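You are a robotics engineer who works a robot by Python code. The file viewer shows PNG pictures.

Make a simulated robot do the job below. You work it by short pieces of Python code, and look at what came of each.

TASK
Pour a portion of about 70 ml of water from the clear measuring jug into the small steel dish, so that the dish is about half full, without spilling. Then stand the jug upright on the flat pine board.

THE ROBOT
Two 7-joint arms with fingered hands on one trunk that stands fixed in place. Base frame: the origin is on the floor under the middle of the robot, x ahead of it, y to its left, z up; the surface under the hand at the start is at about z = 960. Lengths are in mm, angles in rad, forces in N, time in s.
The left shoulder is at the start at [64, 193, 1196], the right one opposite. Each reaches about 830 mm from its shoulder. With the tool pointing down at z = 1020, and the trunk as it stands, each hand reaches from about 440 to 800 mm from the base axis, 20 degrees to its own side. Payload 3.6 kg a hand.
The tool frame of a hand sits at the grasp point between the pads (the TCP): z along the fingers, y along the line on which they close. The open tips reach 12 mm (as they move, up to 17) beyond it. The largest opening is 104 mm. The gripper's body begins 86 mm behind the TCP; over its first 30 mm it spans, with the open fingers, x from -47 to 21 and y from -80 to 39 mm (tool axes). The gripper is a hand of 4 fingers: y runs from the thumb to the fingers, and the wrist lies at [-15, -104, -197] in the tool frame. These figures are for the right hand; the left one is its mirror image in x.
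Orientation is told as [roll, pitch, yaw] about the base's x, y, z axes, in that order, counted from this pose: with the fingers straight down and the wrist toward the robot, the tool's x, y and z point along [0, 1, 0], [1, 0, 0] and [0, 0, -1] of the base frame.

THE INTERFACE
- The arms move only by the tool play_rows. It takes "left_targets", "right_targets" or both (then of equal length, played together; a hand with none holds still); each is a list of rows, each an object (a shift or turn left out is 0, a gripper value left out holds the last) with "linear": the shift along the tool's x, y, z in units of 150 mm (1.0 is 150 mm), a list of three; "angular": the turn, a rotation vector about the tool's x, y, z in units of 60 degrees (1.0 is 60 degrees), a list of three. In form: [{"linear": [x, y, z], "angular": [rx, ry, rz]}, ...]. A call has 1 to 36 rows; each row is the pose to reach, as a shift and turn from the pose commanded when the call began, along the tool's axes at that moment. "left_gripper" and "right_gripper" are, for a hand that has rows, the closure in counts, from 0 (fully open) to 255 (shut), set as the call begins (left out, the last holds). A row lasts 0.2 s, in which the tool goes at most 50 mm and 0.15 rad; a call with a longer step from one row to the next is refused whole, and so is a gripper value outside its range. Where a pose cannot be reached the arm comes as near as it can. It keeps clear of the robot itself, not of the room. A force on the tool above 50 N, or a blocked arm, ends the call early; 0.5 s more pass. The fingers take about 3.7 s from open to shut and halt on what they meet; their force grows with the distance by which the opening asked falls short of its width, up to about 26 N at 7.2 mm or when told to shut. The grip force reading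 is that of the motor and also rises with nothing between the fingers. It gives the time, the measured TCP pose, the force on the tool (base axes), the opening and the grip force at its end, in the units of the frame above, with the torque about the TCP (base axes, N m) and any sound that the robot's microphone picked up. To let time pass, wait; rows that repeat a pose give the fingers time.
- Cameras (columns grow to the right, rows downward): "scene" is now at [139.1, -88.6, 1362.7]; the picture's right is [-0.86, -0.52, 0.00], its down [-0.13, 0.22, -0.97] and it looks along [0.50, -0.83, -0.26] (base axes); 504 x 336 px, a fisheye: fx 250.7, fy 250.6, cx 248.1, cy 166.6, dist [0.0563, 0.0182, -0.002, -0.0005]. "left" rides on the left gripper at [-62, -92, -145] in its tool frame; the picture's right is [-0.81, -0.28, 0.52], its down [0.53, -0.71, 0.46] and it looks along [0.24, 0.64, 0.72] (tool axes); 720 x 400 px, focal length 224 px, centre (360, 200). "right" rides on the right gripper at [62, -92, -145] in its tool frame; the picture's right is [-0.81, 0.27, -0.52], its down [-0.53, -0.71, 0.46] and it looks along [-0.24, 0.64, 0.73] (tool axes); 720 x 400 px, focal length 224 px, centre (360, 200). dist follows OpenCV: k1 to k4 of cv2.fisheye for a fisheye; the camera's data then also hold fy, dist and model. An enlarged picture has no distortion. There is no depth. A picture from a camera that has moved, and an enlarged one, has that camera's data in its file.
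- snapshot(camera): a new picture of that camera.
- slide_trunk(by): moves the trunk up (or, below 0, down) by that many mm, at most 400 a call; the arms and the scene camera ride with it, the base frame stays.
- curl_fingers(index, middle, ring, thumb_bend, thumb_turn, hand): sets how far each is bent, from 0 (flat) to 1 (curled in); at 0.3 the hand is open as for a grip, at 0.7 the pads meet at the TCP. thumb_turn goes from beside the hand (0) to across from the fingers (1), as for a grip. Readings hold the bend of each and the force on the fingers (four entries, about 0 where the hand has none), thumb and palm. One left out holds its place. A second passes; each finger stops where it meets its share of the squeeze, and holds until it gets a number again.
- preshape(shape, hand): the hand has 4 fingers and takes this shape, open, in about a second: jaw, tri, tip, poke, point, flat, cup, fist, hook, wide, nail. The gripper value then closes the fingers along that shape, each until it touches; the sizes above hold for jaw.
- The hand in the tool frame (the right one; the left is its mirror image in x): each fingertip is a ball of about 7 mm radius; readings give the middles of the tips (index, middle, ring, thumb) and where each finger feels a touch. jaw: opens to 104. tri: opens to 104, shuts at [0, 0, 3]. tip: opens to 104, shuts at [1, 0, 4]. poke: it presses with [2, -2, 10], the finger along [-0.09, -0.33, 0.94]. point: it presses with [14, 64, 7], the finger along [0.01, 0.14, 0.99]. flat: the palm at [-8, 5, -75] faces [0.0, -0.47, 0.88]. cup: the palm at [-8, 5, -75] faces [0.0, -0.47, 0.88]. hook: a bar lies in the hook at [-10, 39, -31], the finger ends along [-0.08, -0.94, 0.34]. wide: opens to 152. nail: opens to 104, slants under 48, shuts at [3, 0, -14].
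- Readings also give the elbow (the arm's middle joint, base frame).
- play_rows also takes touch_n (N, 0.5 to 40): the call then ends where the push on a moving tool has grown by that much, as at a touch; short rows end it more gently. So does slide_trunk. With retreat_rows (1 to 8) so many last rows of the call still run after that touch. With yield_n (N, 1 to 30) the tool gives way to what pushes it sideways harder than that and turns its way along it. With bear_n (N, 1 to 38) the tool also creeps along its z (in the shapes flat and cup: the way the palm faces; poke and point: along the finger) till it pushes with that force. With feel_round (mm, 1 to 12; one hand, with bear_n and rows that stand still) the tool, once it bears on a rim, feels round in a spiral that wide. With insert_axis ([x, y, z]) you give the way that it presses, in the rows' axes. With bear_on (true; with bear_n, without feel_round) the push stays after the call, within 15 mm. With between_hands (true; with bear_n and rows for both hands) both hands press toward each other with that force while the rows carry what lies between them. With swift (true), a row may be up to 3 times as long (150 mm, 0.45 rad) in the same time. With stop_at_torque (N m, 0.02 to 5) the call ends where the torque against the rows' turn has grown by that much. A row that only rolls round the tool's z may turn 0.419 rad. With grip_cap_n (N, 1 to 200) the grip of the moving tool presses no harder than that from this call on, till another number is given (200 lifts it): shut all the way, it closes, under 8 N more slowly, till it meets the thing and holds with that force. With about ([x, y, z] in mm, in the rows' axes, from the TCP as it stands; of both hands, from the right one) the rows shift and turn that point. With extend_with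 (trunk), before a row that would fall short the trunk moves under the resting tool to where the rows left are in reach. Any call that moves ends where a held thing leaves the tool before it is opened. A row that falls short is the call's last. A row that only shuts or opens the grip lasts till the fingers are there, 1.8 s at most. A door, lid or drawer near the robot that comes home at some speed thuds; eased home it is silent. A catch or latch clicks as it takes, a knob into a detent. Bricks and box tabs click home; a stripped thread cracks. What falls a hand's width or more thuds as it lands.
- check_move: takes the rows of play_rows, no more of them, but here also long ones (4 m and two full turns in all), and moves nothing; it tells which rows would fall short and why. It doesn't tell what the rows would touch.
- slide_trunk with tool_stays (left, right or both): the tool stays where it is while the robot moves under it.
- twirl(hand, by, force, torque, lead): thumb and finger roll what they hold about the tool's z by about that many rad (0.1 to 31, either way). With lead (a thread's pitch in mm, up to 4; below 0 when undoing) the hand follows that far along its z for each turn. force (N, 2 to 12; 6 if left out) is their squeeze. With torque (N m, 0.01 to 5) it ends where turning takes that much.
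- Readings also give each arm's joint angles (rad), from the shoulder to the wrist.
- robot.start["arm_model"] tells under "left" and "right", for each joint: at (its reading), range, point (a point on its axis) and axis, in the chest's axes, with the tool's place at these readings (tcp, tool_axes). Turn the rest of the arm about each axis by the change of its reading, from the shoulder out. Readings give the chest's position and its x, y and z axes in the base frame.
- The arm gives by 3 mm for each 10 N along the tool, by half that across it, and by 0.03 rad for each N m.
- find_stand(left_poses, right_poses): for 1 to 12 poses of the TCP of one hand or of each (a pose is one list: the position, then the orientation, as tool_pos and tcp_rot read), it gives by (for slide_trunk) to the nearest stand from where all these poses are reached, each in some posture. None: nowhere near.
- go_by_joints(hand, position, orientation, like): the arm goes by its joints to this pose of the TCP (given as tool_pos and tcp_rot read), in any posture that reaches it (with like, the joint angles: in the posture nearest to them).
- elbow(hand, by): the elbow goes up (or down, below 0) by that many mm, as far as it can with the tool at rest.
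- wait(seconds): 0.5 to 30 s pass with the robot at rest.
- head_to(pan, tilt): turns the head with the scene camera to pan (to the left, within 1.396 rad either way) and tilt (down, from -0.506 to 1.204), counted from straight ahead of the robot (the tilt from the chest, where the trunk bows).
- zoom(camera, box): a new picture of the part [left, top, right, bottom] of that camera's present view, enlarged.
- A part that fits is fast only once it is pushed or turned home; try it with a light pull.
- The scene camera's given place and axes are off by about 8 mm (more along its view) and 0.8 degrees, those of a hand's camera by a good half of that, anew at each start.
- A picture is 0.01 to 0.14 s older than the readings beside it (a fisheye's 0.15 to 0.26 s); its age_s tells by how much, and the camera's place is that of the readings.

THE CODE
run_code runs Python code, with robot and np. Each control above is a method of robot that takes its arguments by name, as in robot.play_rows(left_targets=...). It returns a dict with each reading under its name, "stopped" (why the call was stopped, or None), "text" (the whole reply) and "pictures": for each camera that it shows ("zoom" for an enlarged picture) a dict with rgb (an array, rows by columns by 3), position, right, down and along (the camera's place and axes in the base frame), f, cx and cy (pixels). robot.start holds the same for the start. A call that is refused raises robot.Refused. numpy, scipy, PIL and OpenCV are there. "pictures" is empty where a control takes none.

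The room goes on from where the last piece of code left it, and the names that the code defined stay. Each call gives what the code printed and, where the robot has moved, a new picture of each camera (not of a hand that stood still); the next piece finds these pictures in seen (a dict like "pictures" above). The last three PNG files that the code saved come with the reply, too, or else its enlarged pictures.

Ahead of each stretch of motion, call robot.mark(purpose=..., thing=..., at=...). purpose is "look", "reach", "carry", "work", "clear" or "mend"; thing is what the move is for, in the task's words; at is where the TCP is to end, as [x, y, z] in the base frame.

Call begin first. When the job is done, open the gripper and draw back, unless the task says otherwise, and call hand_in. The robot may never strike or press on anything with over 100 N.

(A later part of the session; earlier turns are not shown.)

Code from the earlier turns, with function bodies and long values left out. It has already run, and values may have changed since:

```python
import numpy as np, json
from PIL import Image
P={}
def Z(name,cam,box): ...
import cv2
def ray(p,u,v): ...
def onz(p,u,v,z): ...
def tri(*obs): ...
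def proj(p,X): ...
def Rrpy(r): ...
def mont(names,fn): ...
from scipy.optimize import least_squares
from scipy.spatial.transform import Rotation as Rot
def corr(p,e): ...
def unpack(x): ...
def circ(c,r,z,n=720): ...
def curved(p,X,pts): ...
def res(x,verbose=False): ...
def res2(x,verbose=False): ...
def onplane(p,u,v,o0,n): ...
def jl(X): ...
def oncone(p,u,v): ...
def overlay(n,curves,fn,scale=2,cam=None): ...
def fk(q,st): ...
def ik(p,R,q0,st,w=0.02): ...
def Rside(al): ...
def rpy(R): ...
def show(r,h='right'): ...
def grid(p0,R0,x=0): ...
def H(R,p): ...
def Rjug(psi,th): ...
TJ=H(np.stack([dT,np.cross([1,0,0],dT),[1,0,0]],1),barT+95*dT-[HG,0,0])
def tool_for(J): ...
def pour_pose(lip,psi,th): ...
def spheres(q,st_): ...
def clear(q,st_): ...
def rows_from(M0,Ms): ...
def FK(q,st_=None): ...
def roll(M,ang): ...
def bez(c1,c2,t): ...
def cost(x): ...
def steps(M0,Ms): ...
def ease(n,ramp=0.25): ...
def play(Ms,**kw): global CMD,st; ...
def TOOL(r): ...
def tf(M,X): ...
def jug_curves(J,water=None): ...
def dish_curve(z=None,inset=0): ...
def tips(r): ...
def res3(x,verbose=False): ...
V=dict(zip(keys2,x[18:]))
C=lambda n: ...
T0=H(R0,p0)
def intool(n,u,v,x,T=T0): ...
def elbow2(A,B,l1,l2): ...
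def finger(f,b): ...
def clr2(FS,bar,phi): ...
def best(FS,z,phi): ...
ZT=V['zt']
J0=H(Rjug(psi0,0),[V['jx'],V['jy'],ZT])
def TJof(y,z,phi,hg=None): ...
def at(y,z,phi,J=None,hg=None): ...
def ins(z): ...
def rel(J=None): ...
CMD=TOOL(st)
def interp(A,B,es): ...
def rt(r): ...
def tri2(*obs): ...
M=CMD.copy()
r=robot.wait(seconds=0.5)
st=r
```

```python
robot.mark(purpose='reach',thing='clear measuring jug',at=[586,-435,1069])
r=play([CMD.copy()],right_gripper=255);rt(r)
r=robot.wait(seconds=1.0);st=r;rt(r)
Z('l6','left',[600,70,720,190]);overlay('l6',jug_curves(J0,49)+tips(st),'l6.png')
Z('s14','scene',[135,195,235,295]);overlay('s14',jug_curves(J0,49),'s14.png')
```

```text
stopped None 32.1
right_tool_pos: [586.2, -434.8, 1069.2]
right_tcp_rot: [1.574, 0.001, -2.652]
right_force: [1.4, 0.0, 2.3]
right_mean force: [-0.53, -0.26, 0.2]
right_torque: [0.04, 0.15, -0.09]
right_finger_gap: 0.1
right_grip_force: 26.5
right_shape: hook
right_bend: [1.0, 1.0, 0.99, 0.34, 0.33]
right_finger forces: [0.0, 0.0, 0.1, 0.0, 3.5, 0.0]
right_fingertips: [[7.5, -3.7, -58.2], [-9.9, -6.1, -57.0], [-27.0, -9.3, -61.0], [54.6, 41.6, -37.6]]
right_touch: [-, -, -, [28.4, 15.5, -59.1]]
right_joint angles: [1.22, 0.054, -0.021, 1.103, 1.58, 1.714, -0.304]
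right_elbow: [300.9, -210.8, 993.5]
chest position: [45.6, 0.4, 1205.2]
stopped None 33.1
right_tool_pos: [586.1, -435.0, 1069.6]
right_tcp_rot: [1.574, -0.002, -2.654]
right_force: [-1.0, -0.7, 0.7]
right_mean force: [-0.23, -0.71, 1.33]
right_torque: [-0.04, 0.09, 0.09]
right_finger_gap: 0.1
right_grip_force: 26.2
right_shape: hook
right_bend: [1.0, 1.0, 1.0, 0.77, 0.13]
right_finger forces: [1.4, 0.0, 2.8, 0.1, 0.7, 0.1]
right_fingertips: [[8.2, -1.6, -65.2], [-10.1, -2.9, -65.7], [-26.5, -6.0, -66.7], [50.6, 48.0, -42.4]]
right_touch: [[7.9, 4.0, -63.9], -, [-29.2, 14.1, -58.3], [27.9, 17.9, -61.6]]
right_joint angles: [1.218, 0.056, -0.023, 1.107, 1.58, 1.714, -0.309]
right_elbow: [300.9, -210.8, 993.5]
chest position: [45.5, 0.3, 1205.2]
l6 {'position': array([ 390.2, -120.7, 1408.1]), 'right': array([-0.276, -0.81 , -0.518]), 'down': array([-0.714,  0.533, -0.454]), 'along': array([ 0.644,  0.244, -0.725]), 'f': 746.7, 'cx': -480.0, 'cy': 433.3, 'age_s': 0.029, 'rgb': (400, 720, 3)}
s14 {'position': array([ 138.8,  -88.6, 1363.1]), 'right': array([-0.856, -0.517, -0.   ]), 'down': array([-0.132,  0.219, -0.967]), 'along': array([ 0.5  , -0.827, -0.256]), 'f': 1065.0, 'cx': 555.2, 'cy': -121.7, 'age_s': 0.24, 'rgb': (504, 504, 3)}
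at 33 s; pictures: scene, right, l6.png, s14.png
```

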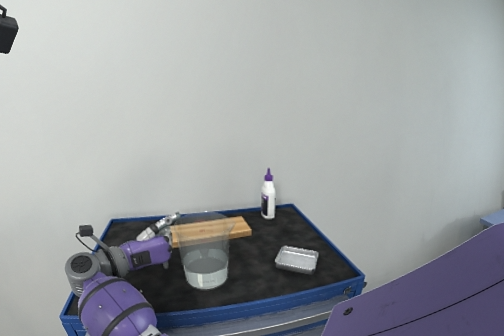

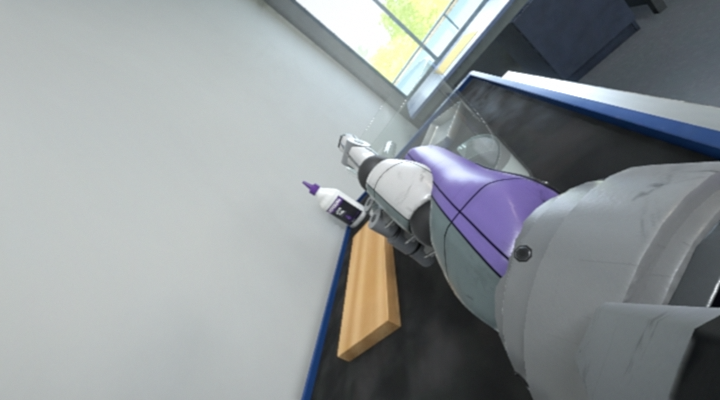

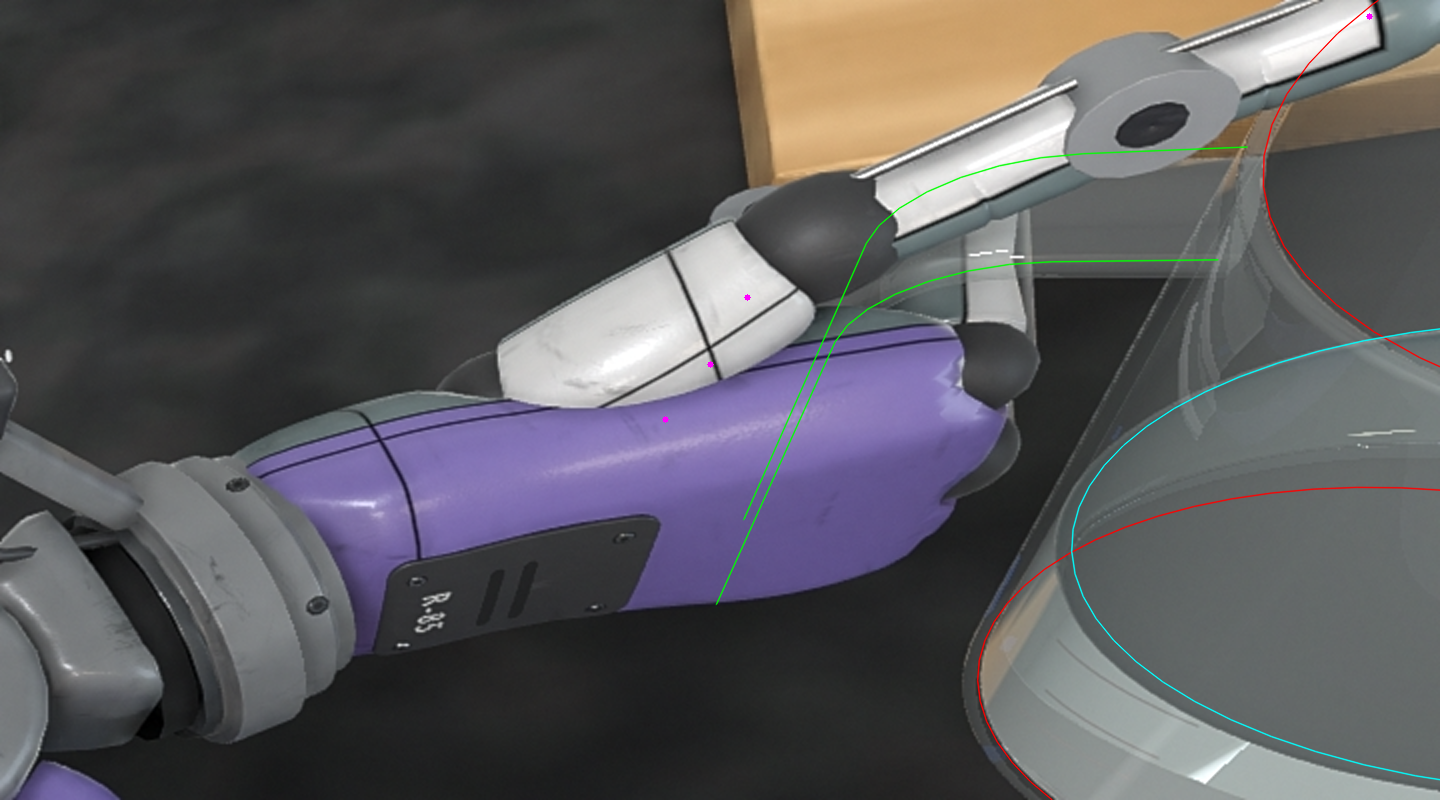

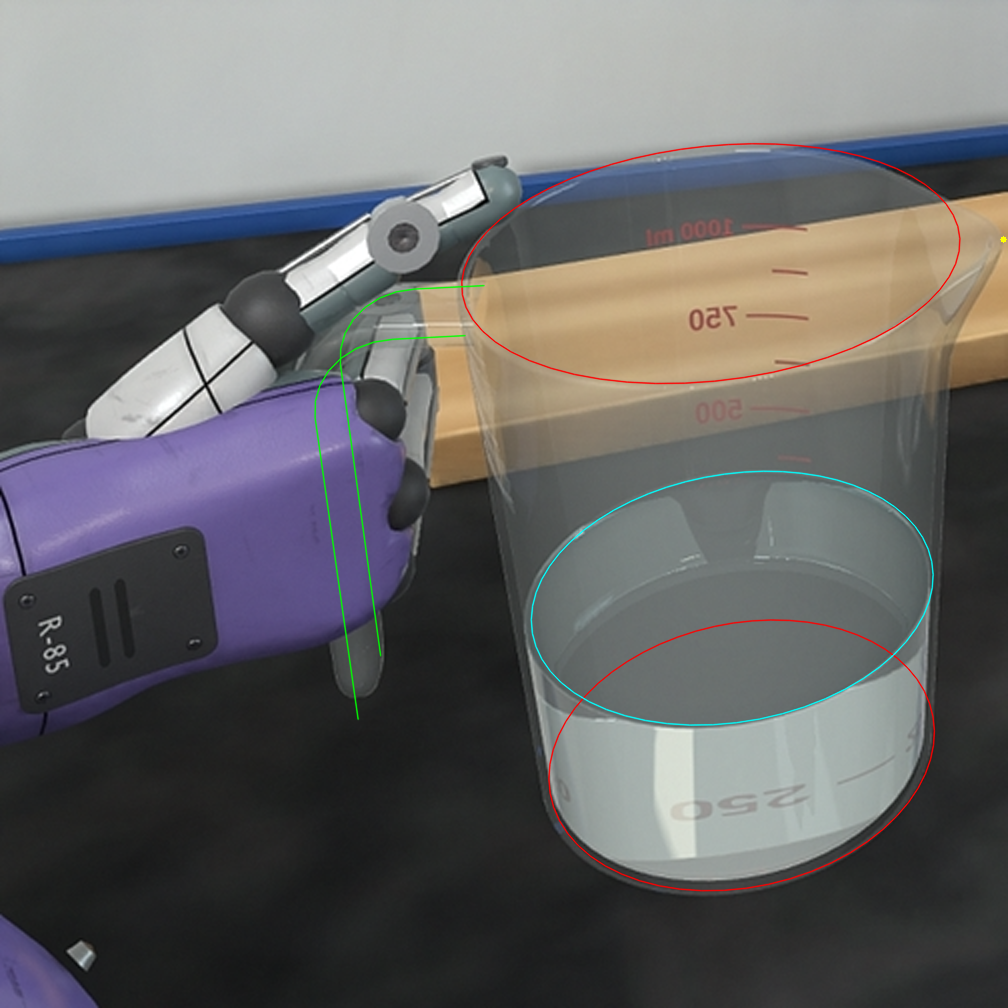

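```python
r=robot.wait(seconds=1.5);st=r;rt(r)
```

```text
stopped None 34.6
right_tool_pos: [586.1, -435.9, 1069.1]
right_tcp_rot: [1.577, -0.007, -2.653]
right_force: [-1.4, -1.3, 0.4]
right_mean force: [-1.3, -1.04, 0.59]
right_torque: [-0.14, 0.22, 0.06]
right_finger_gap: 0.1
right_grip_force: 25.9
right_shape: hook
right_bend: [1.0, 1.0, 1.0, 0.77, 0.13]
right_finger forces: [3.6, 0.0, 6.2, 0.0, 1.2, 0.4]
right_fingertips: [[7.9, -2.3, -66.0], [-10.3, -3.3, -68.7], [-26.9, -3.9, -69.6], [50.6, 48.0, -42.4]]
right_touch: [[7.8, 2.9, -63.5], -, [-29.1, 12.0, -55.7], [27.3, 16.3, -61.9]]
right_joint angles: [1.218, 0.056, -0.023, 1.105, 1.578, 1.714, -0.311]
right_elbow: [300.3, -208.3, 993.1]
chest position: [45.4, 0.3, 1205.2]
at 35 s; pictures: scene
```

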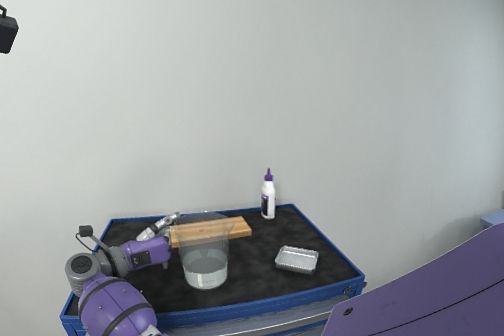

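```python
robot.mark(purpose='carry',thing='clear measuring jug',at=[586,-436,1114])
M=CMD.copy();M[:3,3]+=[-3,-2,45]
r=play(interp(CMD,M,ease(12,0.4)));rt(r)
r=robot.wait(seconds=2.0);st=r;rt(r)
Z('l8','left',[600,30,720,200]);Z('s15','scene',[140,175,250,285]);Z('r11','right',[340,40,560,200])
```

```text
stopped None 37.2
right_tool_pos: [582.5, -437.6, 1113.3]
right_tcp_rot: [1.57, 0.008, -2.655]
right_force: [0.6, 0.8, -5.1]
right_torque: [0.0, -0.45, -0.07]
right_finger_gap: 0.1
right_grip_force: 25.7
right_shape: hook
right_bend: [1.0, 1.0, 1.0, 0.82, 0.13]
right_finger forces: [15.1, 4.2, 4.5, 0.0, 0.0, 1.8]
right_fingertips: [[7.9, -0.4, -64.9], [-9.4, -2.2, -69.6], [-26.3, -4.9, -75.4], [40.0, 52.1, -43.2]]
right_touch: [[13.6, 19.3, -58.2], [-9.8, 1.1, -66.8], [-28.3, -1.0, -73.0], -]
right_joint angles: [1.262, 0.056, -0.01, 1.196, 1.564, 1.709, -0.436]
right_elbow: [310.9, -209.0, 1004.9]
chest position: [45.9, 0.1, 1205.2]
stopped None 39.2
right_tool_pos: [582.3, -437.1, 1113.4]
right_tcp_rot: [1.57, 0.005, -2.657]
right_force: [0.2, 0.1, -4.7]
right_mean force: [0.0, 0.04, -5.03]
right_torque: [0.0, -0.5, 0.0]
right_finger_gap: 0.1
right_grip_force: 26.0
right_shape: hook
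right_bend: [1.0, 1.0, 1.0, 0.82, 0.13]
right_finger forces: [15.2, 4.1, 4.2, 0.0, 0.0, 2.0]
right_fingertips: [[7.9, -0.4, -64.9], [-9.4, -2.2, -69.6], [-26.3, -4.9, -75.4], [40.0, 52.1, -43.2]]
right_touch: [[13.8, 20.5, -58.6], [-9.8, 1.2, -66.7], [-27.3, -0.7, -73.0], -]
right_joint angles: [1.26, 0.056, -0.012, 1.197, 1.562, 1.709, -0.44]
right_elbow: [310.9, -209.0, 1004.9]
chest position: [46.0, 0.1, 1205.2]
l8 {'position': array([ 390. , -121. , 1407.6]), 'right': array([-0.274, -0.81 , -0.518]), 'down': array([-0.714,  0.532, -0.455]), 'along': array([ 0.645,  0.244, -0.724]), 'f': 527.1, 'cx': -127.1, 'cy': 400.0, 'age_s': 0.049, 'rgb': (400, 720, 3)}
s15 {'position': array([ 139.4,  -88.9, 1363. ]), 'right': array([-0.856, -0.517,  0.   ]), 'down': array([-0.133,  0.219, -0.967]), 'along': array([ 0.5  , -0.827, -0.256]), 'f': 1010.8, 'cx': 493.2, 'cy': -34.2, 'age_s': 0.26, 'rgb': (504, 504, 3)}
r11 {'position': array([ 597. , -267.9, 1176.3]), 'right': array([-0.482,  0.333, -0.81 ]), 'down': array([ 0.845, -0.066, -0.53 ]), 'along': array([-0.23 , -0.941, -0.25 ]), 'f': 560.0, 'cx': 135.0, 'cy': 400.0, 'age_s': 0.031, 'rgb': (400, 720, 3)}
at 39 s; pictures: scene, right, 135_zoom.png, 136_zoom.png, 137_zoom.png
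```

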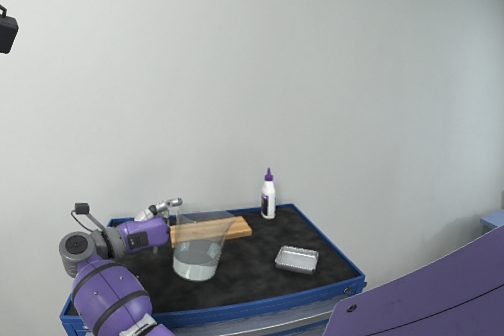

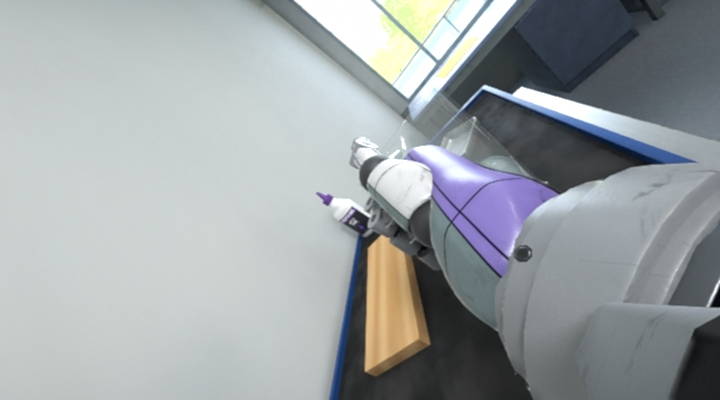

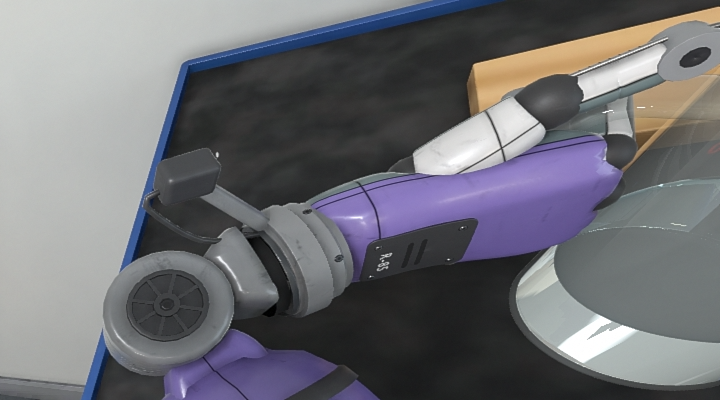

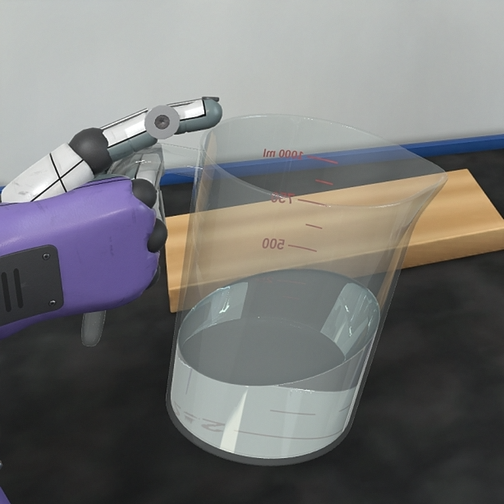

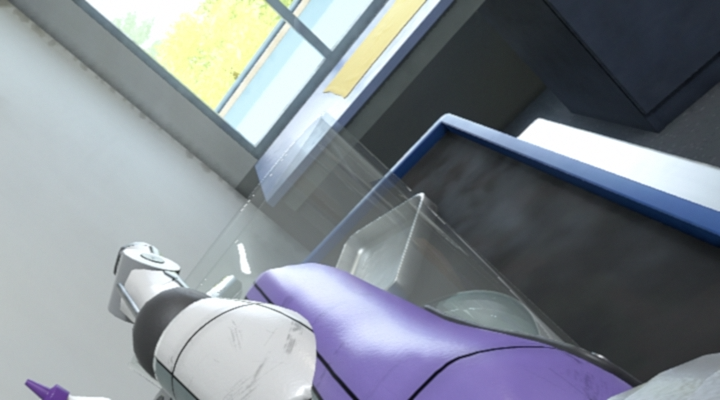

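```python
Z('s16','scene',[172,195,242,255]);Z('s17','scene',[150,228,228,288]);Z('r12','right',[375,85,530,190])
for n in ('s16','s17'): overlay(n,[],n+'.png')
im=P['r12']['rgb'].astype(np.float32);im=np.clip(im+2.5*(im-cv2.GaussianBlur(im,(0,0),6)),0,255).astype(np.uint8);Image.fromarray(cv2.resize(im,None,fx=2,fy=2,interpolation=cv2.INTER_CUBIC)).save('r12.png')
```

```text
s16 {'position': array([ 139.4,  -88.9, 1363. ]), 'right': array([-0.856, -0.517,  0.   ]), 'down': array([-0.133,  0.219, -0.967]), 'along': array([ 0.5  , -0.827, -0.256]), 'f': 1689.7, 'cx': 545.0, 'cy': -161.2, 'age_s': 0.26, 'rgb': (504, 504, 3)}
s17 {'position': array([ 139.4,  -88.9, 1363. ]), 'right': array([-0.856, -0.517,  0.   ]), 'down': array([-0.133,  0.219, -0.967]), 'along': array([ 0.5  , -0.827, -0.256]), 'f': 1416.5, 'cx': 619.8, 'cy': -308.8, 'age_s': 0.26, 'rgb': (504, 504, 3)}
r12 {'position': array([ 597. , -267.9, 1176.3]), 'right': array([-0.482,  0.333, -0.81 ]), 'down': array([ 0.845, -0.066, -0.53 ]), 'along': array([-0.23 , -0.941, -0.25 ]), 'f': 853.4, 'cx': 7.6, 'cy': 438.1, 'age_s': 0.031, 'rgb': (400, 720, 3)}
at 39 s; pictures: s16.png, s17.png, r12.png
```

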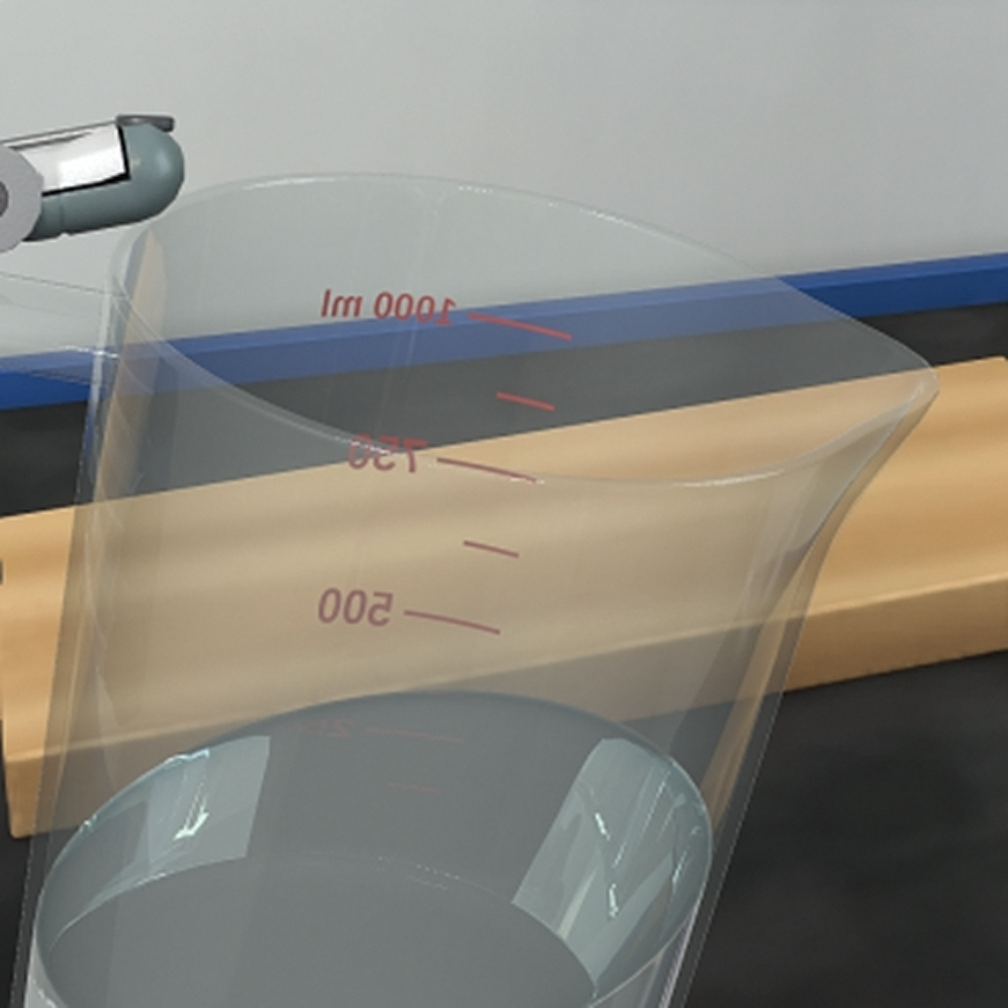

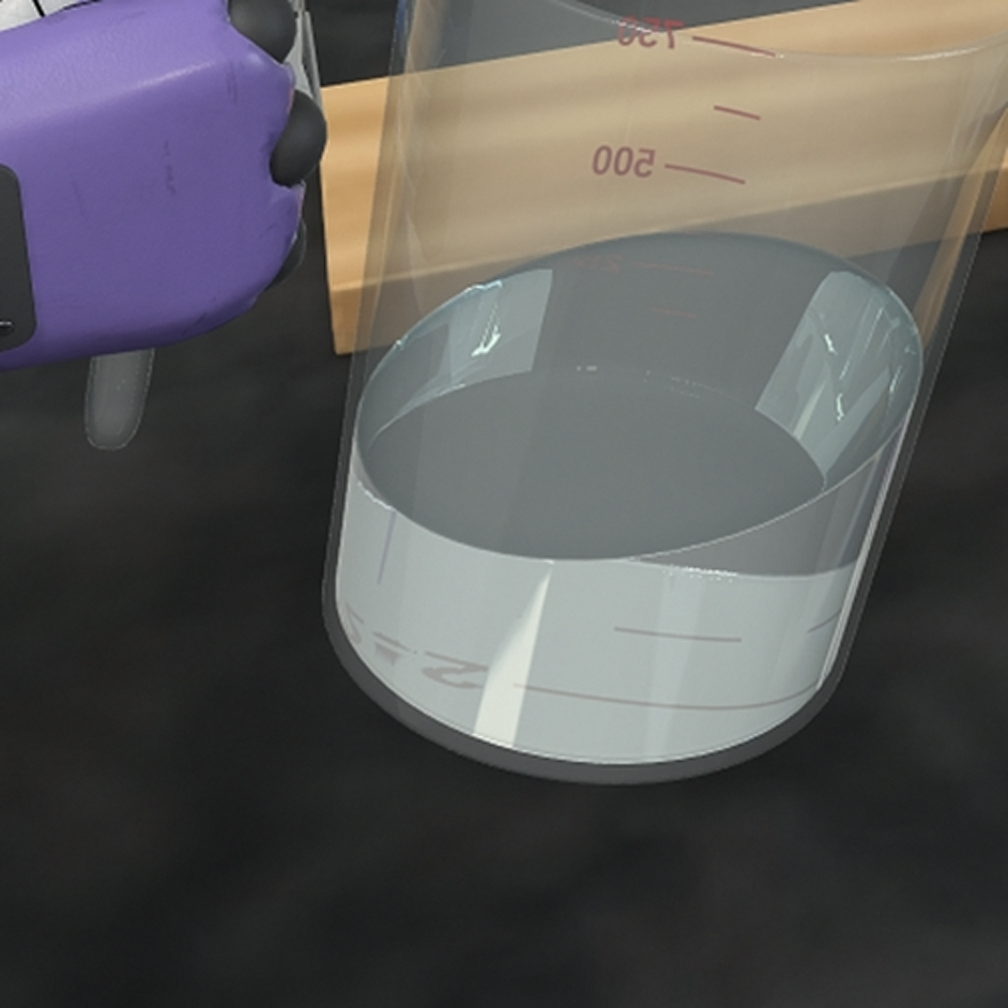

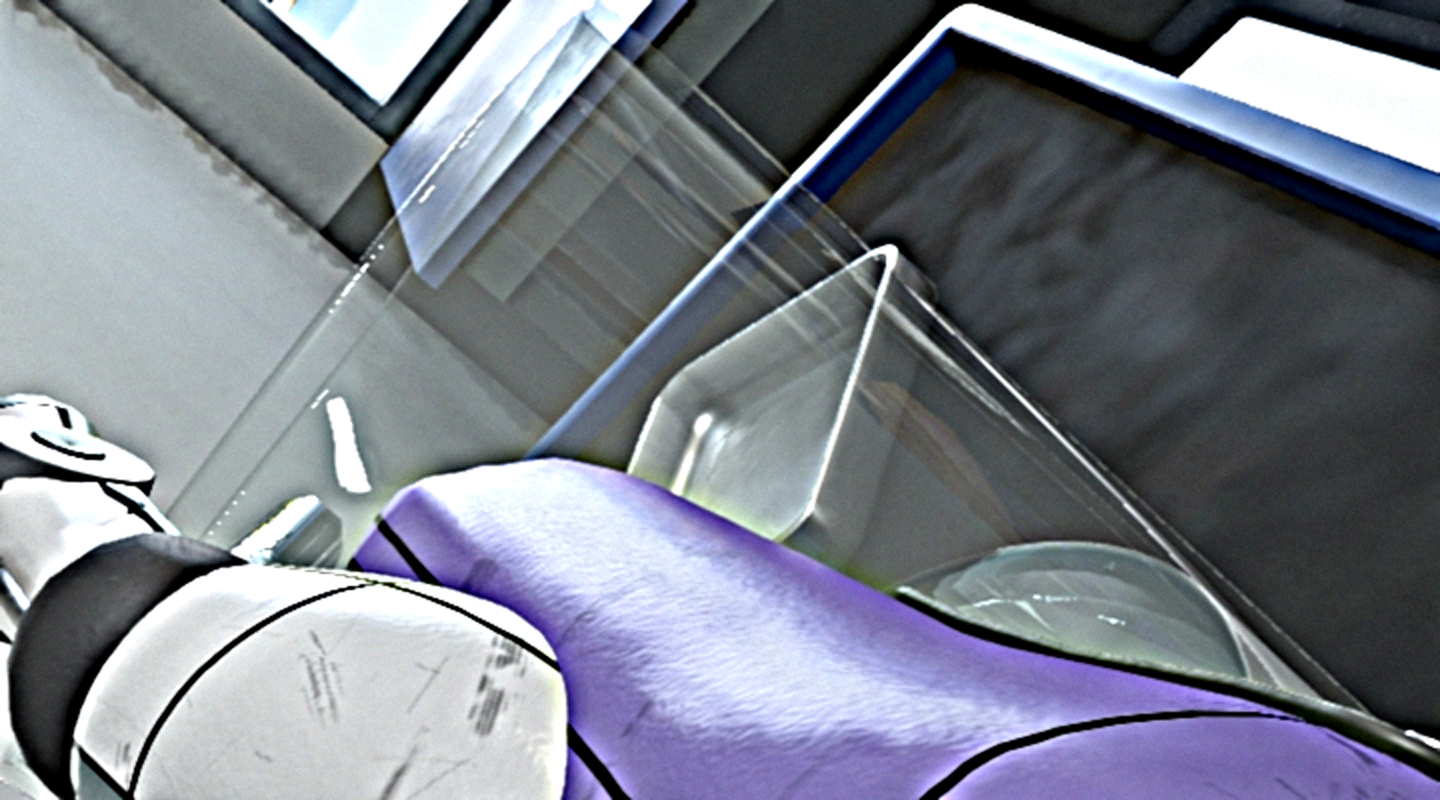

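```python
Ji=np.linalg.inv(J0)
MK={}
for m,qs in ((1000,[(244,173),(295,176)]),(875,[(267,209),(294,211)]),(750,[(245,244),(295,247)]),(625,[(269,282),(295,283)]),(500,[(248,318),(296,321)])):
    for sd,q in zip('ab',qs): MK[f'{m}{sd}']=tf(Ji,oncone(C('s5'),*q))[0]
MK['spout']=np.array([V['sr'],0,V['sz']-ZT]);MK['htip']=tf(Ji,[V['hx'],V['hy'],V['hz']])[0]
print({k:v.round(1) for k,v in MK.items()})
RB,RR,HJ=V['rb'],V['rr'],V['jz']-ZT
def fitjug(Jg,pts=(),rim={},base={},side={},prior=(30,0.3),verbose=True):
    def mk(x): return Jg@H(np.eye(3),[-95,0,105])@H(Rot.from_rotvec(x[3:]).as_matrix(),x[:3])@H(np.eye(3),[95,0,-105])
    def f(x,vb=False):
        J=mk(x);r=list(x[:3]/prior[0])+list(x[3:]/prior[1])
        for n,k,u,v in pts:
            d=proj(C(n),tf(J,MK[k]))[0]-(u,v);r+=list(d/(3 if k in('spout','htip') else 1))
            if vb: print(k,d.round(1),end='; ')
        for D,R,z in ((rim,RR,HJ),(base,RB,1)):
            for n,q in D.items():
                d=curved(C(n),tf(J,circ((0,0),R,z)),q);r+=list(d/3)
                if vb: print(n,d.round(1),end='; ')
        for n,qs in side.items():
            for q in qs:
                o,d=ray(C(n),*q);X=tf(np.linalg.inv(J),o+np.linspace(50,900,3400)[:,None]*d)
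                e=(np.hypot(X[:,0],X[:,1])-RB-(RR-RB)*X[:,2]/HJ).min();r.append(e/0.8)
                if vb: print('side',round(e,1),end='; ')
        return np.array(r)
    o=least_squares(f,np.zeros(6),x_scale=[1,1,1,.01,.01,.01]);f(o.x,verbose);return mk(o.x)
def jinfo(J):
    z=J[:3,2];print('\njug base',J[:3,3].round(1),'ZYX',Rot.from_matrix(J[:3,:3]).as_euler('ZYX',degrees=True).round(1),'ZYZ',Rot.from_matrix(J[:3,:3]).as_euler('ZYZ',degrees=True).round(1),'lip',tf(J,MK['spout'])[0].round(1),'lowest',tf(J,circ((0,0),RB,0))[:,2].min().round(1))
h=lambda L:[(a/2,b/2) for a,b in L]
def hp(n,D): return [(n,k,u/2,v/2) for k,(u,v) in D.items()]
pts=hp('s16',{'1000a':(470,315),'1000b':(571,338),'875a':(497,395),'875b':(554,408),'750a':(438,459),'750b':(536,481),'625a':(464,543),'625b':(518,555),'500a':(405,612),'500b':(500,632),'spout':(937,385)})+hp('s17',{'htip':(113,428)})
Jg=J0@H(Rjug(0,15),[-25,0,25])
J1=fitjug(Jg,pts,rim={'s16':h([(110,265),(230,182),(380,173),(560,203),(170,355),(300,430),(520,478)]),'r12':h([(330,310),(200,470),(318,400),(235,505)])},
 base={'s17':h([(325,630),(380,708),(480,760),(620,784),(750,762),(825,708)]),'l8':[(510,295),(540,347),(610,380),(690,390)]},
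 side={'r12':h([(770,165),(1050,420),(1350,695)]),'s17':h([(345,420),(385,130),(910,440),(870,575)])})
jinfo(J1);TJ1=np.linalg.inv(TOOL(st))@J1;print(TJ1);print('bar',tf(TJ1,[[-96,0,110],[-95.3,0,80]]))
```

```text
{'1000a': array([  4.8,  58.6, 121.2]), '1000b': array([ 22.5,  54.3, 121.4]), '875a': array([ 12.2,  56.7, 108. ]), '875b': array([ 21.7,  53.8, 108.3]), '750a': array([ 4. , 57. , 94.6]), '750b': array([21.5, 53. , 94.8]), '625a': array([11.8, 55. , 80.4]), '625b': array([21. , 52.3, 81.1]), '500a': array([ 3.8, 55.3, 66.4]), '500b': array([20.8, 51.4, 66.6]), 'spout': array([ 71.6,   0. , 142.5]), 'htip': array([-94. ,  -0. ,  33.4])}
1000a [0.4 0.1]; 1000b [ 1.4 -0.5]; 875a [0.6 0.2]; 875b [-0.3 -0.4]; 750a [-1.3  0.4]; 750b [ 0.4 -0.2]; 625a [-0.1  0.9]; 625b [-0.  -0.5]; 500a [-1.4  0.3]; 500b [0. 0.]; spout [-1.3  0.2]; htip [-1.2 -4.6]; s16 [-1.2 -0.4 -0.  -2.3 -1.   2.2 -1.2]; r12 [ 0.7 -1.2 -2.6 -2.7]; s17 [-1.4 -1.  -1.9 -1.5 -0.8 -1.6]; l8 [-2.2 -0.2 -0.2  1.6]; side 0.0; side 0.5; side 1.0; side -0.7; side -0.7; side -2.0; side -1.6; 
jug base [ 496.  -427.8  984.1] ZYX [-134.5   15.    -2.8] ZYZ [-123.9   15.2  -10.3] lip [ 426.7 -508.2 1103.2] lowest 970.7
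[[  -0.253   -0.048    0.966 -128.942]
 [   0.921   -0.316    0.226   72.705]
 [   0.295    0.948    0.124  -48.309]
 [   0.       0.       0.       1.   ]]
bar [[  1.653   9.092 -62.952]
 [-27.511   2.96  -66.463]]
at 39 s; pictures: none, as the robot has not moved
```

```python
g=np.mgrid[-60:75:1.0,-60:60.1:1.0,4.6:145:1.0].reshape(3,-1).T
ang=np.abs(np.arctan2(g[:,1],g[:,0]));fl=np.clip((g[:,2]-112)/31,0,1)**1.4*13*np.clip(np.cos(np.clip(ang/0.6,0,1)*np.pi/2),0,1)**2
g=g[np.hypot(g[:,0],g[:,1])<48.4+0.058*g[:,2]+fl]
for z in (49,66.5,94.7,121.3): print(z,np.clip(z-g[:,2]+0.5,0,1).sum()/1000)
LIPI=np.array([69.5,0,142.5]);LIP=MK['spout']
def Vol(th,head=0):
    up=Rjug(0,th)[2];m=g@up<LIPI@up+head;return m.sum()/1000,g[m].mean(0)
for th in range(52,70):
    v,cw=Vol(th);R=Rjug(0,th);vv=min(v,352)
    com=(cw*vv+np.array([-8,0,65])*160)/(vv+160)
    print(th,round(v),round(Vol(th,2)[0]),'low',round((R@(np.array([RB,0,0])-LIP))[2],1),'lever',round((R@(com-[-96,0,100]))[0],1))
```

```text
49 351.8805
66.5 499.1520000000001
94.7 748.7210000000001
121.3 998.7668000000001
52 413 440 low -71.8 lever 24.7
53 390 417 low -69.6 lever 23.0
54 366 393 low -67.4 lever 21.2
55 344 370 low -65.1 lever 19.4
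56 321 347 low -62.9 lever 17.6
57 300 325 low -60.6 lever 15.8
58 279 304 low -58.3 lever 14.0
59 258 282 low -56.0 lever 12.1
60 238 261 low -53.7 lever 10.3
61 219 241 low -51.4 lever 8.4
62 200 222 low -49.0 lever 6.5
63 183 203 low -46.6 lever 4.6
64 165 185 low -44.3 lever 2.8
65 149 168 low -41.9 lever 1.0
66 133 151 low -39.4 lever -0.8
67 118 135 low -37.0 lever -2.6
68 104 120 low -34.6 lever -4.4
69 90 105 low -32.1 lever -6.0
at 39 s; pictures: none, as the robot has not moved
```

```python
A0=np.array([V['ax'],V['ay']]);nin=np.array([V['bx']-V['ax'],V['by']-V['ay']]);nin/=np.linalg.norm(nin)
def armclear(el,wr):
    t=np.linspace(0,1,41);X=el+(wr-el)*t[:,None];rr=np.interp(t,[0,.25,.4,.55,.7,.85,1],[55,50,64,68,62,45,42])
    sd=(X[:,:2]-A0)@nin
    c1=np.hypot(np.maximum(np.abs(sd+5)-5,0),np.maximum(X[:,2]-969,0))-rr
    c2=np.hypot(np.maximum(-sd-10,0),np.maximum(X[:,2]-959.5,0))-rr
    c3=np.hypot(np.maximum(-sd-55,0),np.maximum(X[:,2]-935,0))-rr
    return min(c1.min(),c2.min(),c3.min())
print('at contact',armclear(np.array([301.6,-206,990.9]),np.array([584.7,-436.8,1062.8])+Rrpy([1.575,.001,-2.654])@[-15,-104,-197]))
def preview(Ms,every=3):
    q=np.array(st['right_joint angles'])
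    for i,M in enumerate(Ms):
        q,e1,e2=ik(M[:3,3],M[:3,:3],q,st,0.01);pts=fk(q,st)[2]
        if i%every==0 or i==len(Ms)-1: print(i,M[:3,3].round(),round(e1,1),q.round(2),'elbow',pts[3].round(),'wrist',pts[5].round(),'clear',round(armclear(pts[3],pts[5])),'juglow',tf(M@TJ,circ((0,0),RB,0))[:,2].min().round(1))
TJ=TJ1
PSI=-140;DC=np.array([V['dx'],V['dy'],0]);pd=Rjug(PSI,0)[:,0]
def lowrel(th): return (Rjug(0,th)@(np.array([RB,0,0])-LIP))[2]
def pourJ(th,gap=8,back=18):
    lip=DC-back*pd;lip[2]=ZT+gap-lowrel(th);return pour_pose(lip,PSI,th)
Jn=CMD@TJ;Jt=pourJ(44,16)
es=ease(20,0.45);Js=interp(Jn,Jt,es)
for J,e in zip(Js,es): J[2,3]+=14*np.sin(np.pi*e)
path=[tool_for(J) for J in Js];print(steps(CMD,path).max(0));preview(path)
t1=robot.check_move(right_targets=rows_from(CMD,path+[tool_for(pourJ(55)),tool_for(pourJ(66))]))['text'];print(t1)
assert t1.startswith('every')
robot.mark(purpose='carry',thing='clear measuring jug',at=[float(a) for a in path[-1][:3,3]])
r=play(path);rt(r)
r=robot.wait(seconds=2.0);st=r;rt(r)
Z('s18','scene',[195,175,325,290]);overlay('s18',jug_curves(TOOL(st)@TJ)+[(dish_curve(),(255,255,0))],'s18.png')
Z('r13','right',[340,40,560,200]);overlay('r13',jug_curves(TOOL(st)@TJ)+[(dish_curve(),(255,255,0))],'r13.png')
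```

```text
at contact 4.4466791675740325
[13.054  0.039]
0 [ 583. -440. 1115.] 0.0 [ 1.26  0.06 -0.01  1.2   1.56  1.7  -0.44] elbow [ 310. -211. 1003.] wrist [ 583. -216. 1100.] clear 34 juglow 972.1
3 [ 572. -451. 1124.] 0.0 [ 1.26  0.07  0.01  1.26  1.58  1.7  -0.47] elbow [ 309. -215. 1003.] wrist [ 575. -227. 1116.] clear 40 juglow 976.3
6 [ 552. -472. 1140.] 0.0 [ 1.26  0.09  0.07  1.37  1.63  1.7  -0.51] elbow [ 309. -222. 1003.] wrist [ 560. -249. 1145.] clear 52 juglow 983.2
9 [ 526. -498. 1152.] 0.0 [ 1.26  0.11  0.14  1.48  1.68  1.7  -0.55] elbow [ 309. -231. 1005.] wrist [ 539. -276. 1174.] clear 60 juglow 987.0
12 [ 500. -524. 1157.] 0.0 [ 1.26  0.13  0.21  1.57  1.74  1.71 -0.57] elbow [ 307. -240. 1005.] wrist [ 516. -304. 1195.] clear 64 juglow 984.6
15 [ 478. -545. 1155.] 0.0 [ 1.26  0.15  0.28  1.64  1.79  1.71 -0.58] elbow [ 305. -247. 1004.] wrist [ 495. -329. 1207.] clear 61 juglow 979.1
18 [ 467. -556. 1153.] 0.0 [ 1.25  0.16  0.32  1.67  1.82  1.71 -0.58] elbow [ 304. -251. 1004.] wrist [ 484. -341. 1212.] clear 59 juglow 975.7
19 [ 466. -557. 1153.] 0.0 [ 1.25  0.16  0.32  1.67  1.83  1.71 -0.58] elbow [ 304. -251. 1004.] wrist [ 484. -342. 1212.] clear 59 juglow 975.5
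every row is in reach
right fingertips at the last pose, as now bent (base frame): [[400.0, -529.0, 1158.0], [411.0, -518.0, 1150.0], [421.0, -504.0, 1141.0], [355.0, -570.0, 1133.0]]
stopped None 43.5
right_tool_pos: [464.1, -555.6, 1152.0]
right_tcp_rot: [1.439, 0.498, -2.811]
right_force: [-0.5, 1.7, -3.5]
right_torque: [-0.2, -0.24, 0.0]
right_finger_gap: 0.1
right_grip_force: 26.3
right_shape: hook
right_bend: [1.0, 1.0, 1.0, 0.81, 0.13]
right_finger forces: [9.9, 2.0, 1.6, 0.0, 0.2, 1.3]
right_fingertips: [[7.9, -0.4, -64.9], [-9.4, -2.2, -69.6], [-26.3, -4.9, -75.4], [40.9, 51.8, -43.9]]
right_touch: [[14.7, 18.8, -59.5], [-9.6, 2.3, -66.0], [-27.0, -1.6, -57.2], -]
right_joint angles: [1.248, 0.164, 0.314, 1.682, 1.833, 1.719, -0.583]
right_elbow: [302.7, -253.6, 1003.2]
chest position: [44.3, -0.8, 1205.5]
stopped None 45.9
right_tool_pos: [464.2, -555.7, 1152.0]
right_tcp_rot: [1.438, 0.497, -2.813]
right_force: [0.6, -0.4, -4.8]
right_mean force: [0.15, 0.1, -4.81]
right_torque: [-0.22, -0.29, -0.01]
right_finger_gap: 0.1
right_grip_force: 26.0
right_shape: hook
right_bend: [1.0, 1.0, 1.0, 0.82, 0.13]
right_finger forces: [10.3, 1.9, 1.7, 0.0, 0.0, 1.1]
right_fingertips: [[7.9, -0.4, -64.9], [-9.4, -2.2, -69.6], [-26.3, -4.9, -75.4], [40.2, 51.8, -44.2]]
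right_touch: [[14.0, 19.7, -59.6], [-9.6, 2.4, -65.7], [-26.6, -0.6, -57.2], -]
right_joint angles: [1.248, 0.164, 0.314, 1.681, 1.833, 1.719, -0.583]
right_elbow: [302.7, -253.6, 1003.2]
chest position: [44.3, -0.8, 1205.5]
s18 {'position': array([ 139.5,  -89. , 1362.4]), 'right': array([-0.856, -0.517,  0.   ]), 'down': array([-0.133,  0.219, -0.967]), 'along': array([ 0.5  , -0.827, -0.256]), 'f': 886.9, 'cx': 203.8, 'cy': -3.7, 'age_s': 0.239, 'rgb': (504, 504, 3)}
r13 {'position': array([ 461.4, -414. , 1266.5]), 'right': array([-0.098,  0.621, -0.778]), 'down': array([ 0.982, -0.065, -0.176]), 'along': array([-0.16 , -0.781, -0.604]), 'f': 560.0, 'cx': 135.0, 'cy': 400.0, 'age_s': 0.033, 'rgb': (400, 720, 3)}
at 48 s; pictures: scene, right, s18.png, r13.png
```

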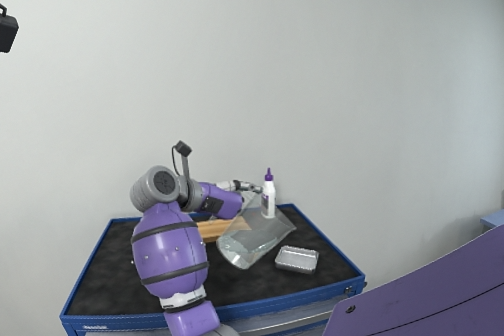

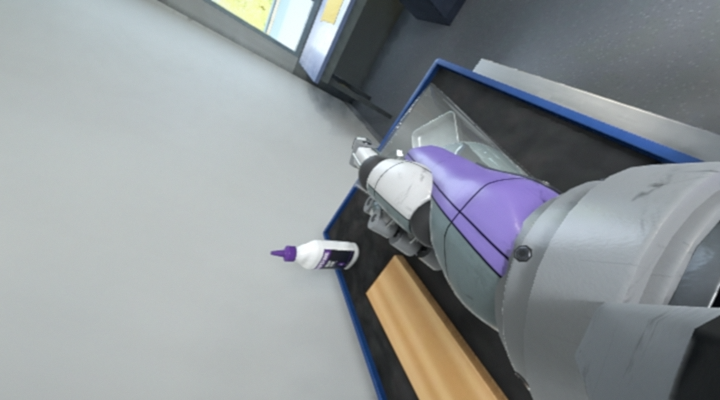

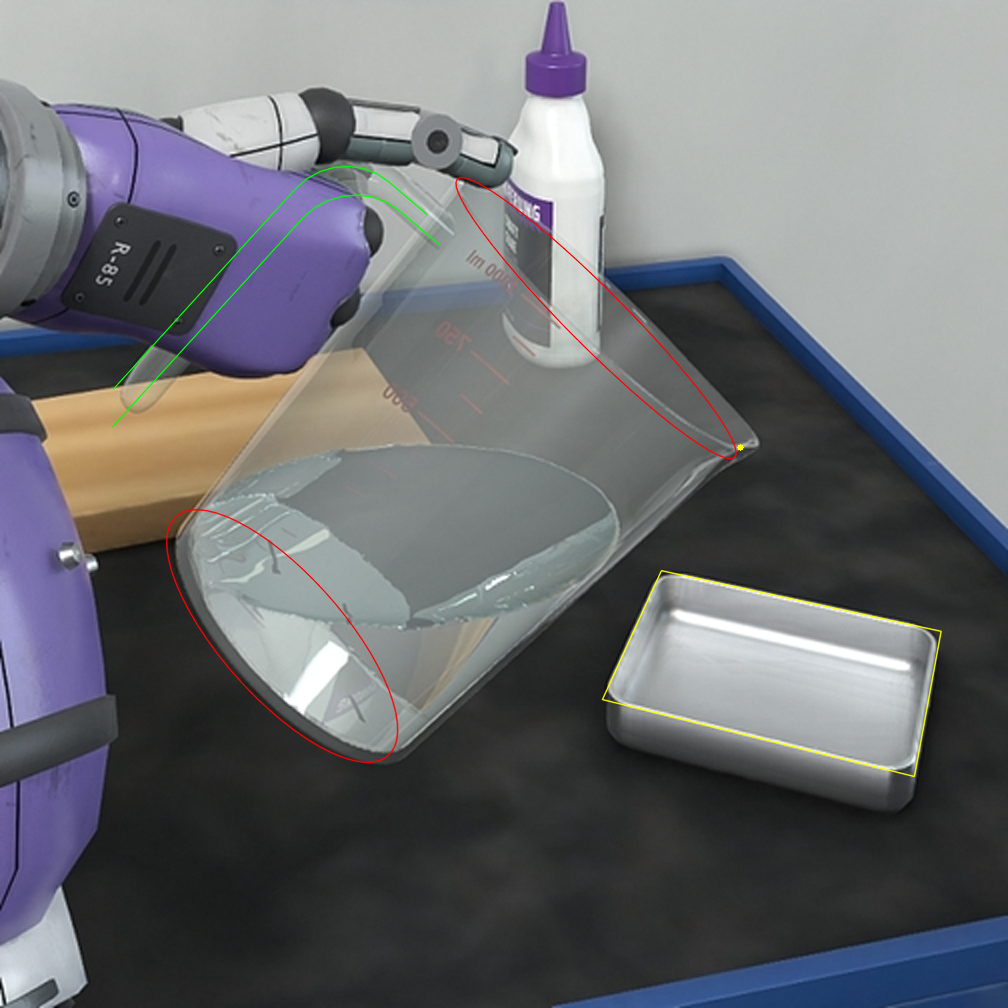

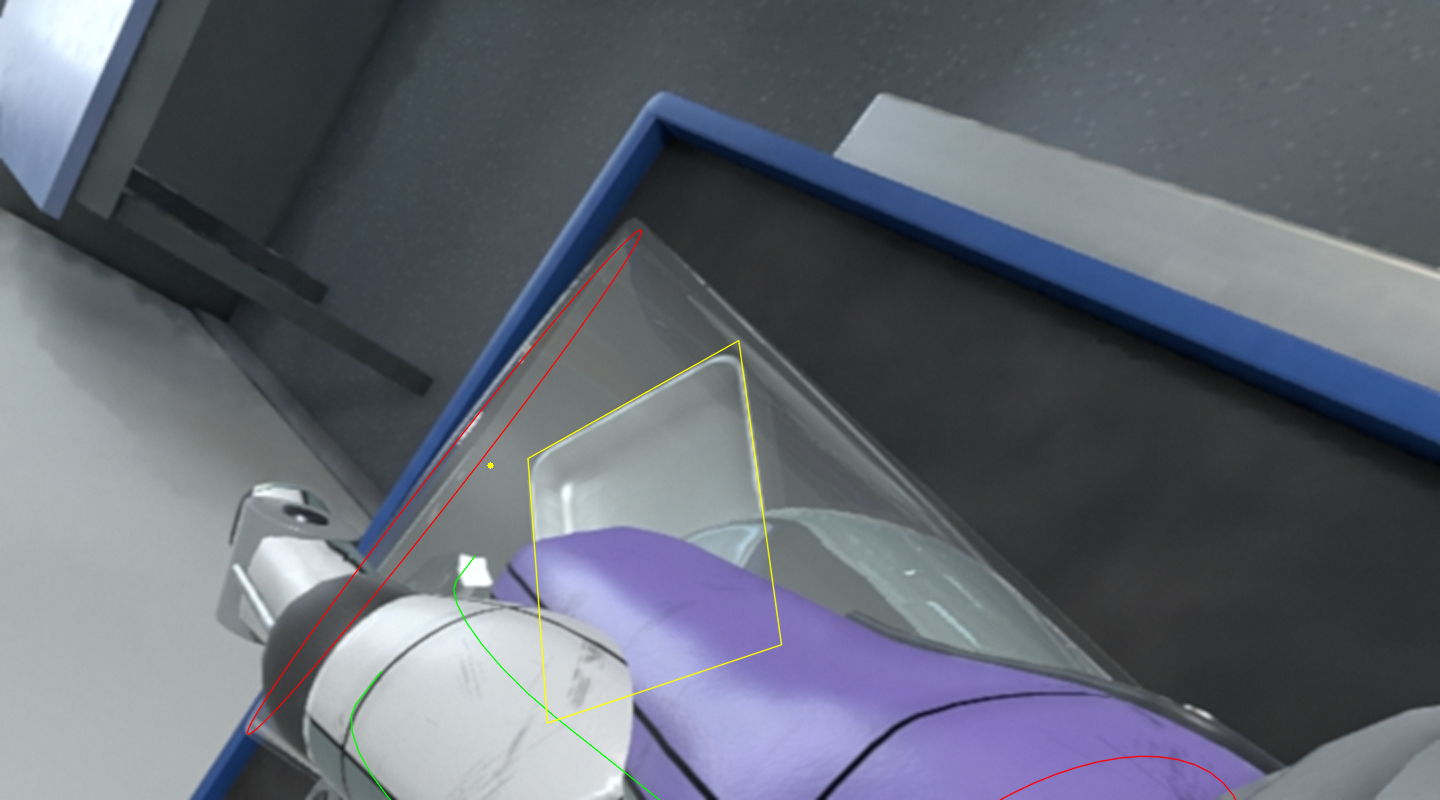

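```python
Z('sE','scene',[266,218,326,278])
Z('s19','scene',[228,185,303,250]);Z('s20','scene',[205,210,285,275]);Z('r14','right',[375,75,530,190])
for n in ('s19','s20','r14'): overlay(n,[],n+'.png')
```

```text
sE {'position': array([ 139.5,  -88.9, 1362.4]), 'right': array([-0.856, -0.517,  0.   ]), 'down': array([-0.133,  0.219, -0.967]), 'along': array([ 0.5  , -0.827, -0.256]), 'f': 1827.0, 'cx': -123.1, 'cy': -379.5, 'age_s': 0.244, 'rgb': (504, 504, 3)}
s19 {'position': array([ 139.5,  -88.9, 1362.4]), 'right': array([-0.856, -0.517,  0.   ]), 'down': array([-0.133,  0.219, -0.967]), 'along': array([ 0.5  , -0.827, -0.256]), 'f': 1615.8, 'cx': 133.7, 'cy': -88.8, 'age_s': 0.242, 'rgb': (504, 504, 3)}
s20 {'position': array([ 139.5,  -88.9, 1362.4]), 'right': array([-0.856, -0.517,  0.   ]), 'down': array([-0.133,  0.219, -0.967]), 'along': array([ 0.5  , -0.827, -0.256]), 'f': 1487.9, 'cx': 271.7, 'cy': -220.3, 'age_s': 0.239, 'rgb': (504, 504, 3)}
r14 {'position': array([ 461.4, -414. , 1266.5]), 'right': array([-0.098,  0.621, -0.777]), 'down': array([ 0.982, -0.065, -0.176]), 'along': array([-0.16 , -0.781, -0.604]), 'f': 779.1, 'cx': 38.3, 'cy': 434.8, 'age_s': 0.021, 'rgb': (400, 720, 3)}
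at 52 s; pictures: s19.png, s20.png, r14.png
```

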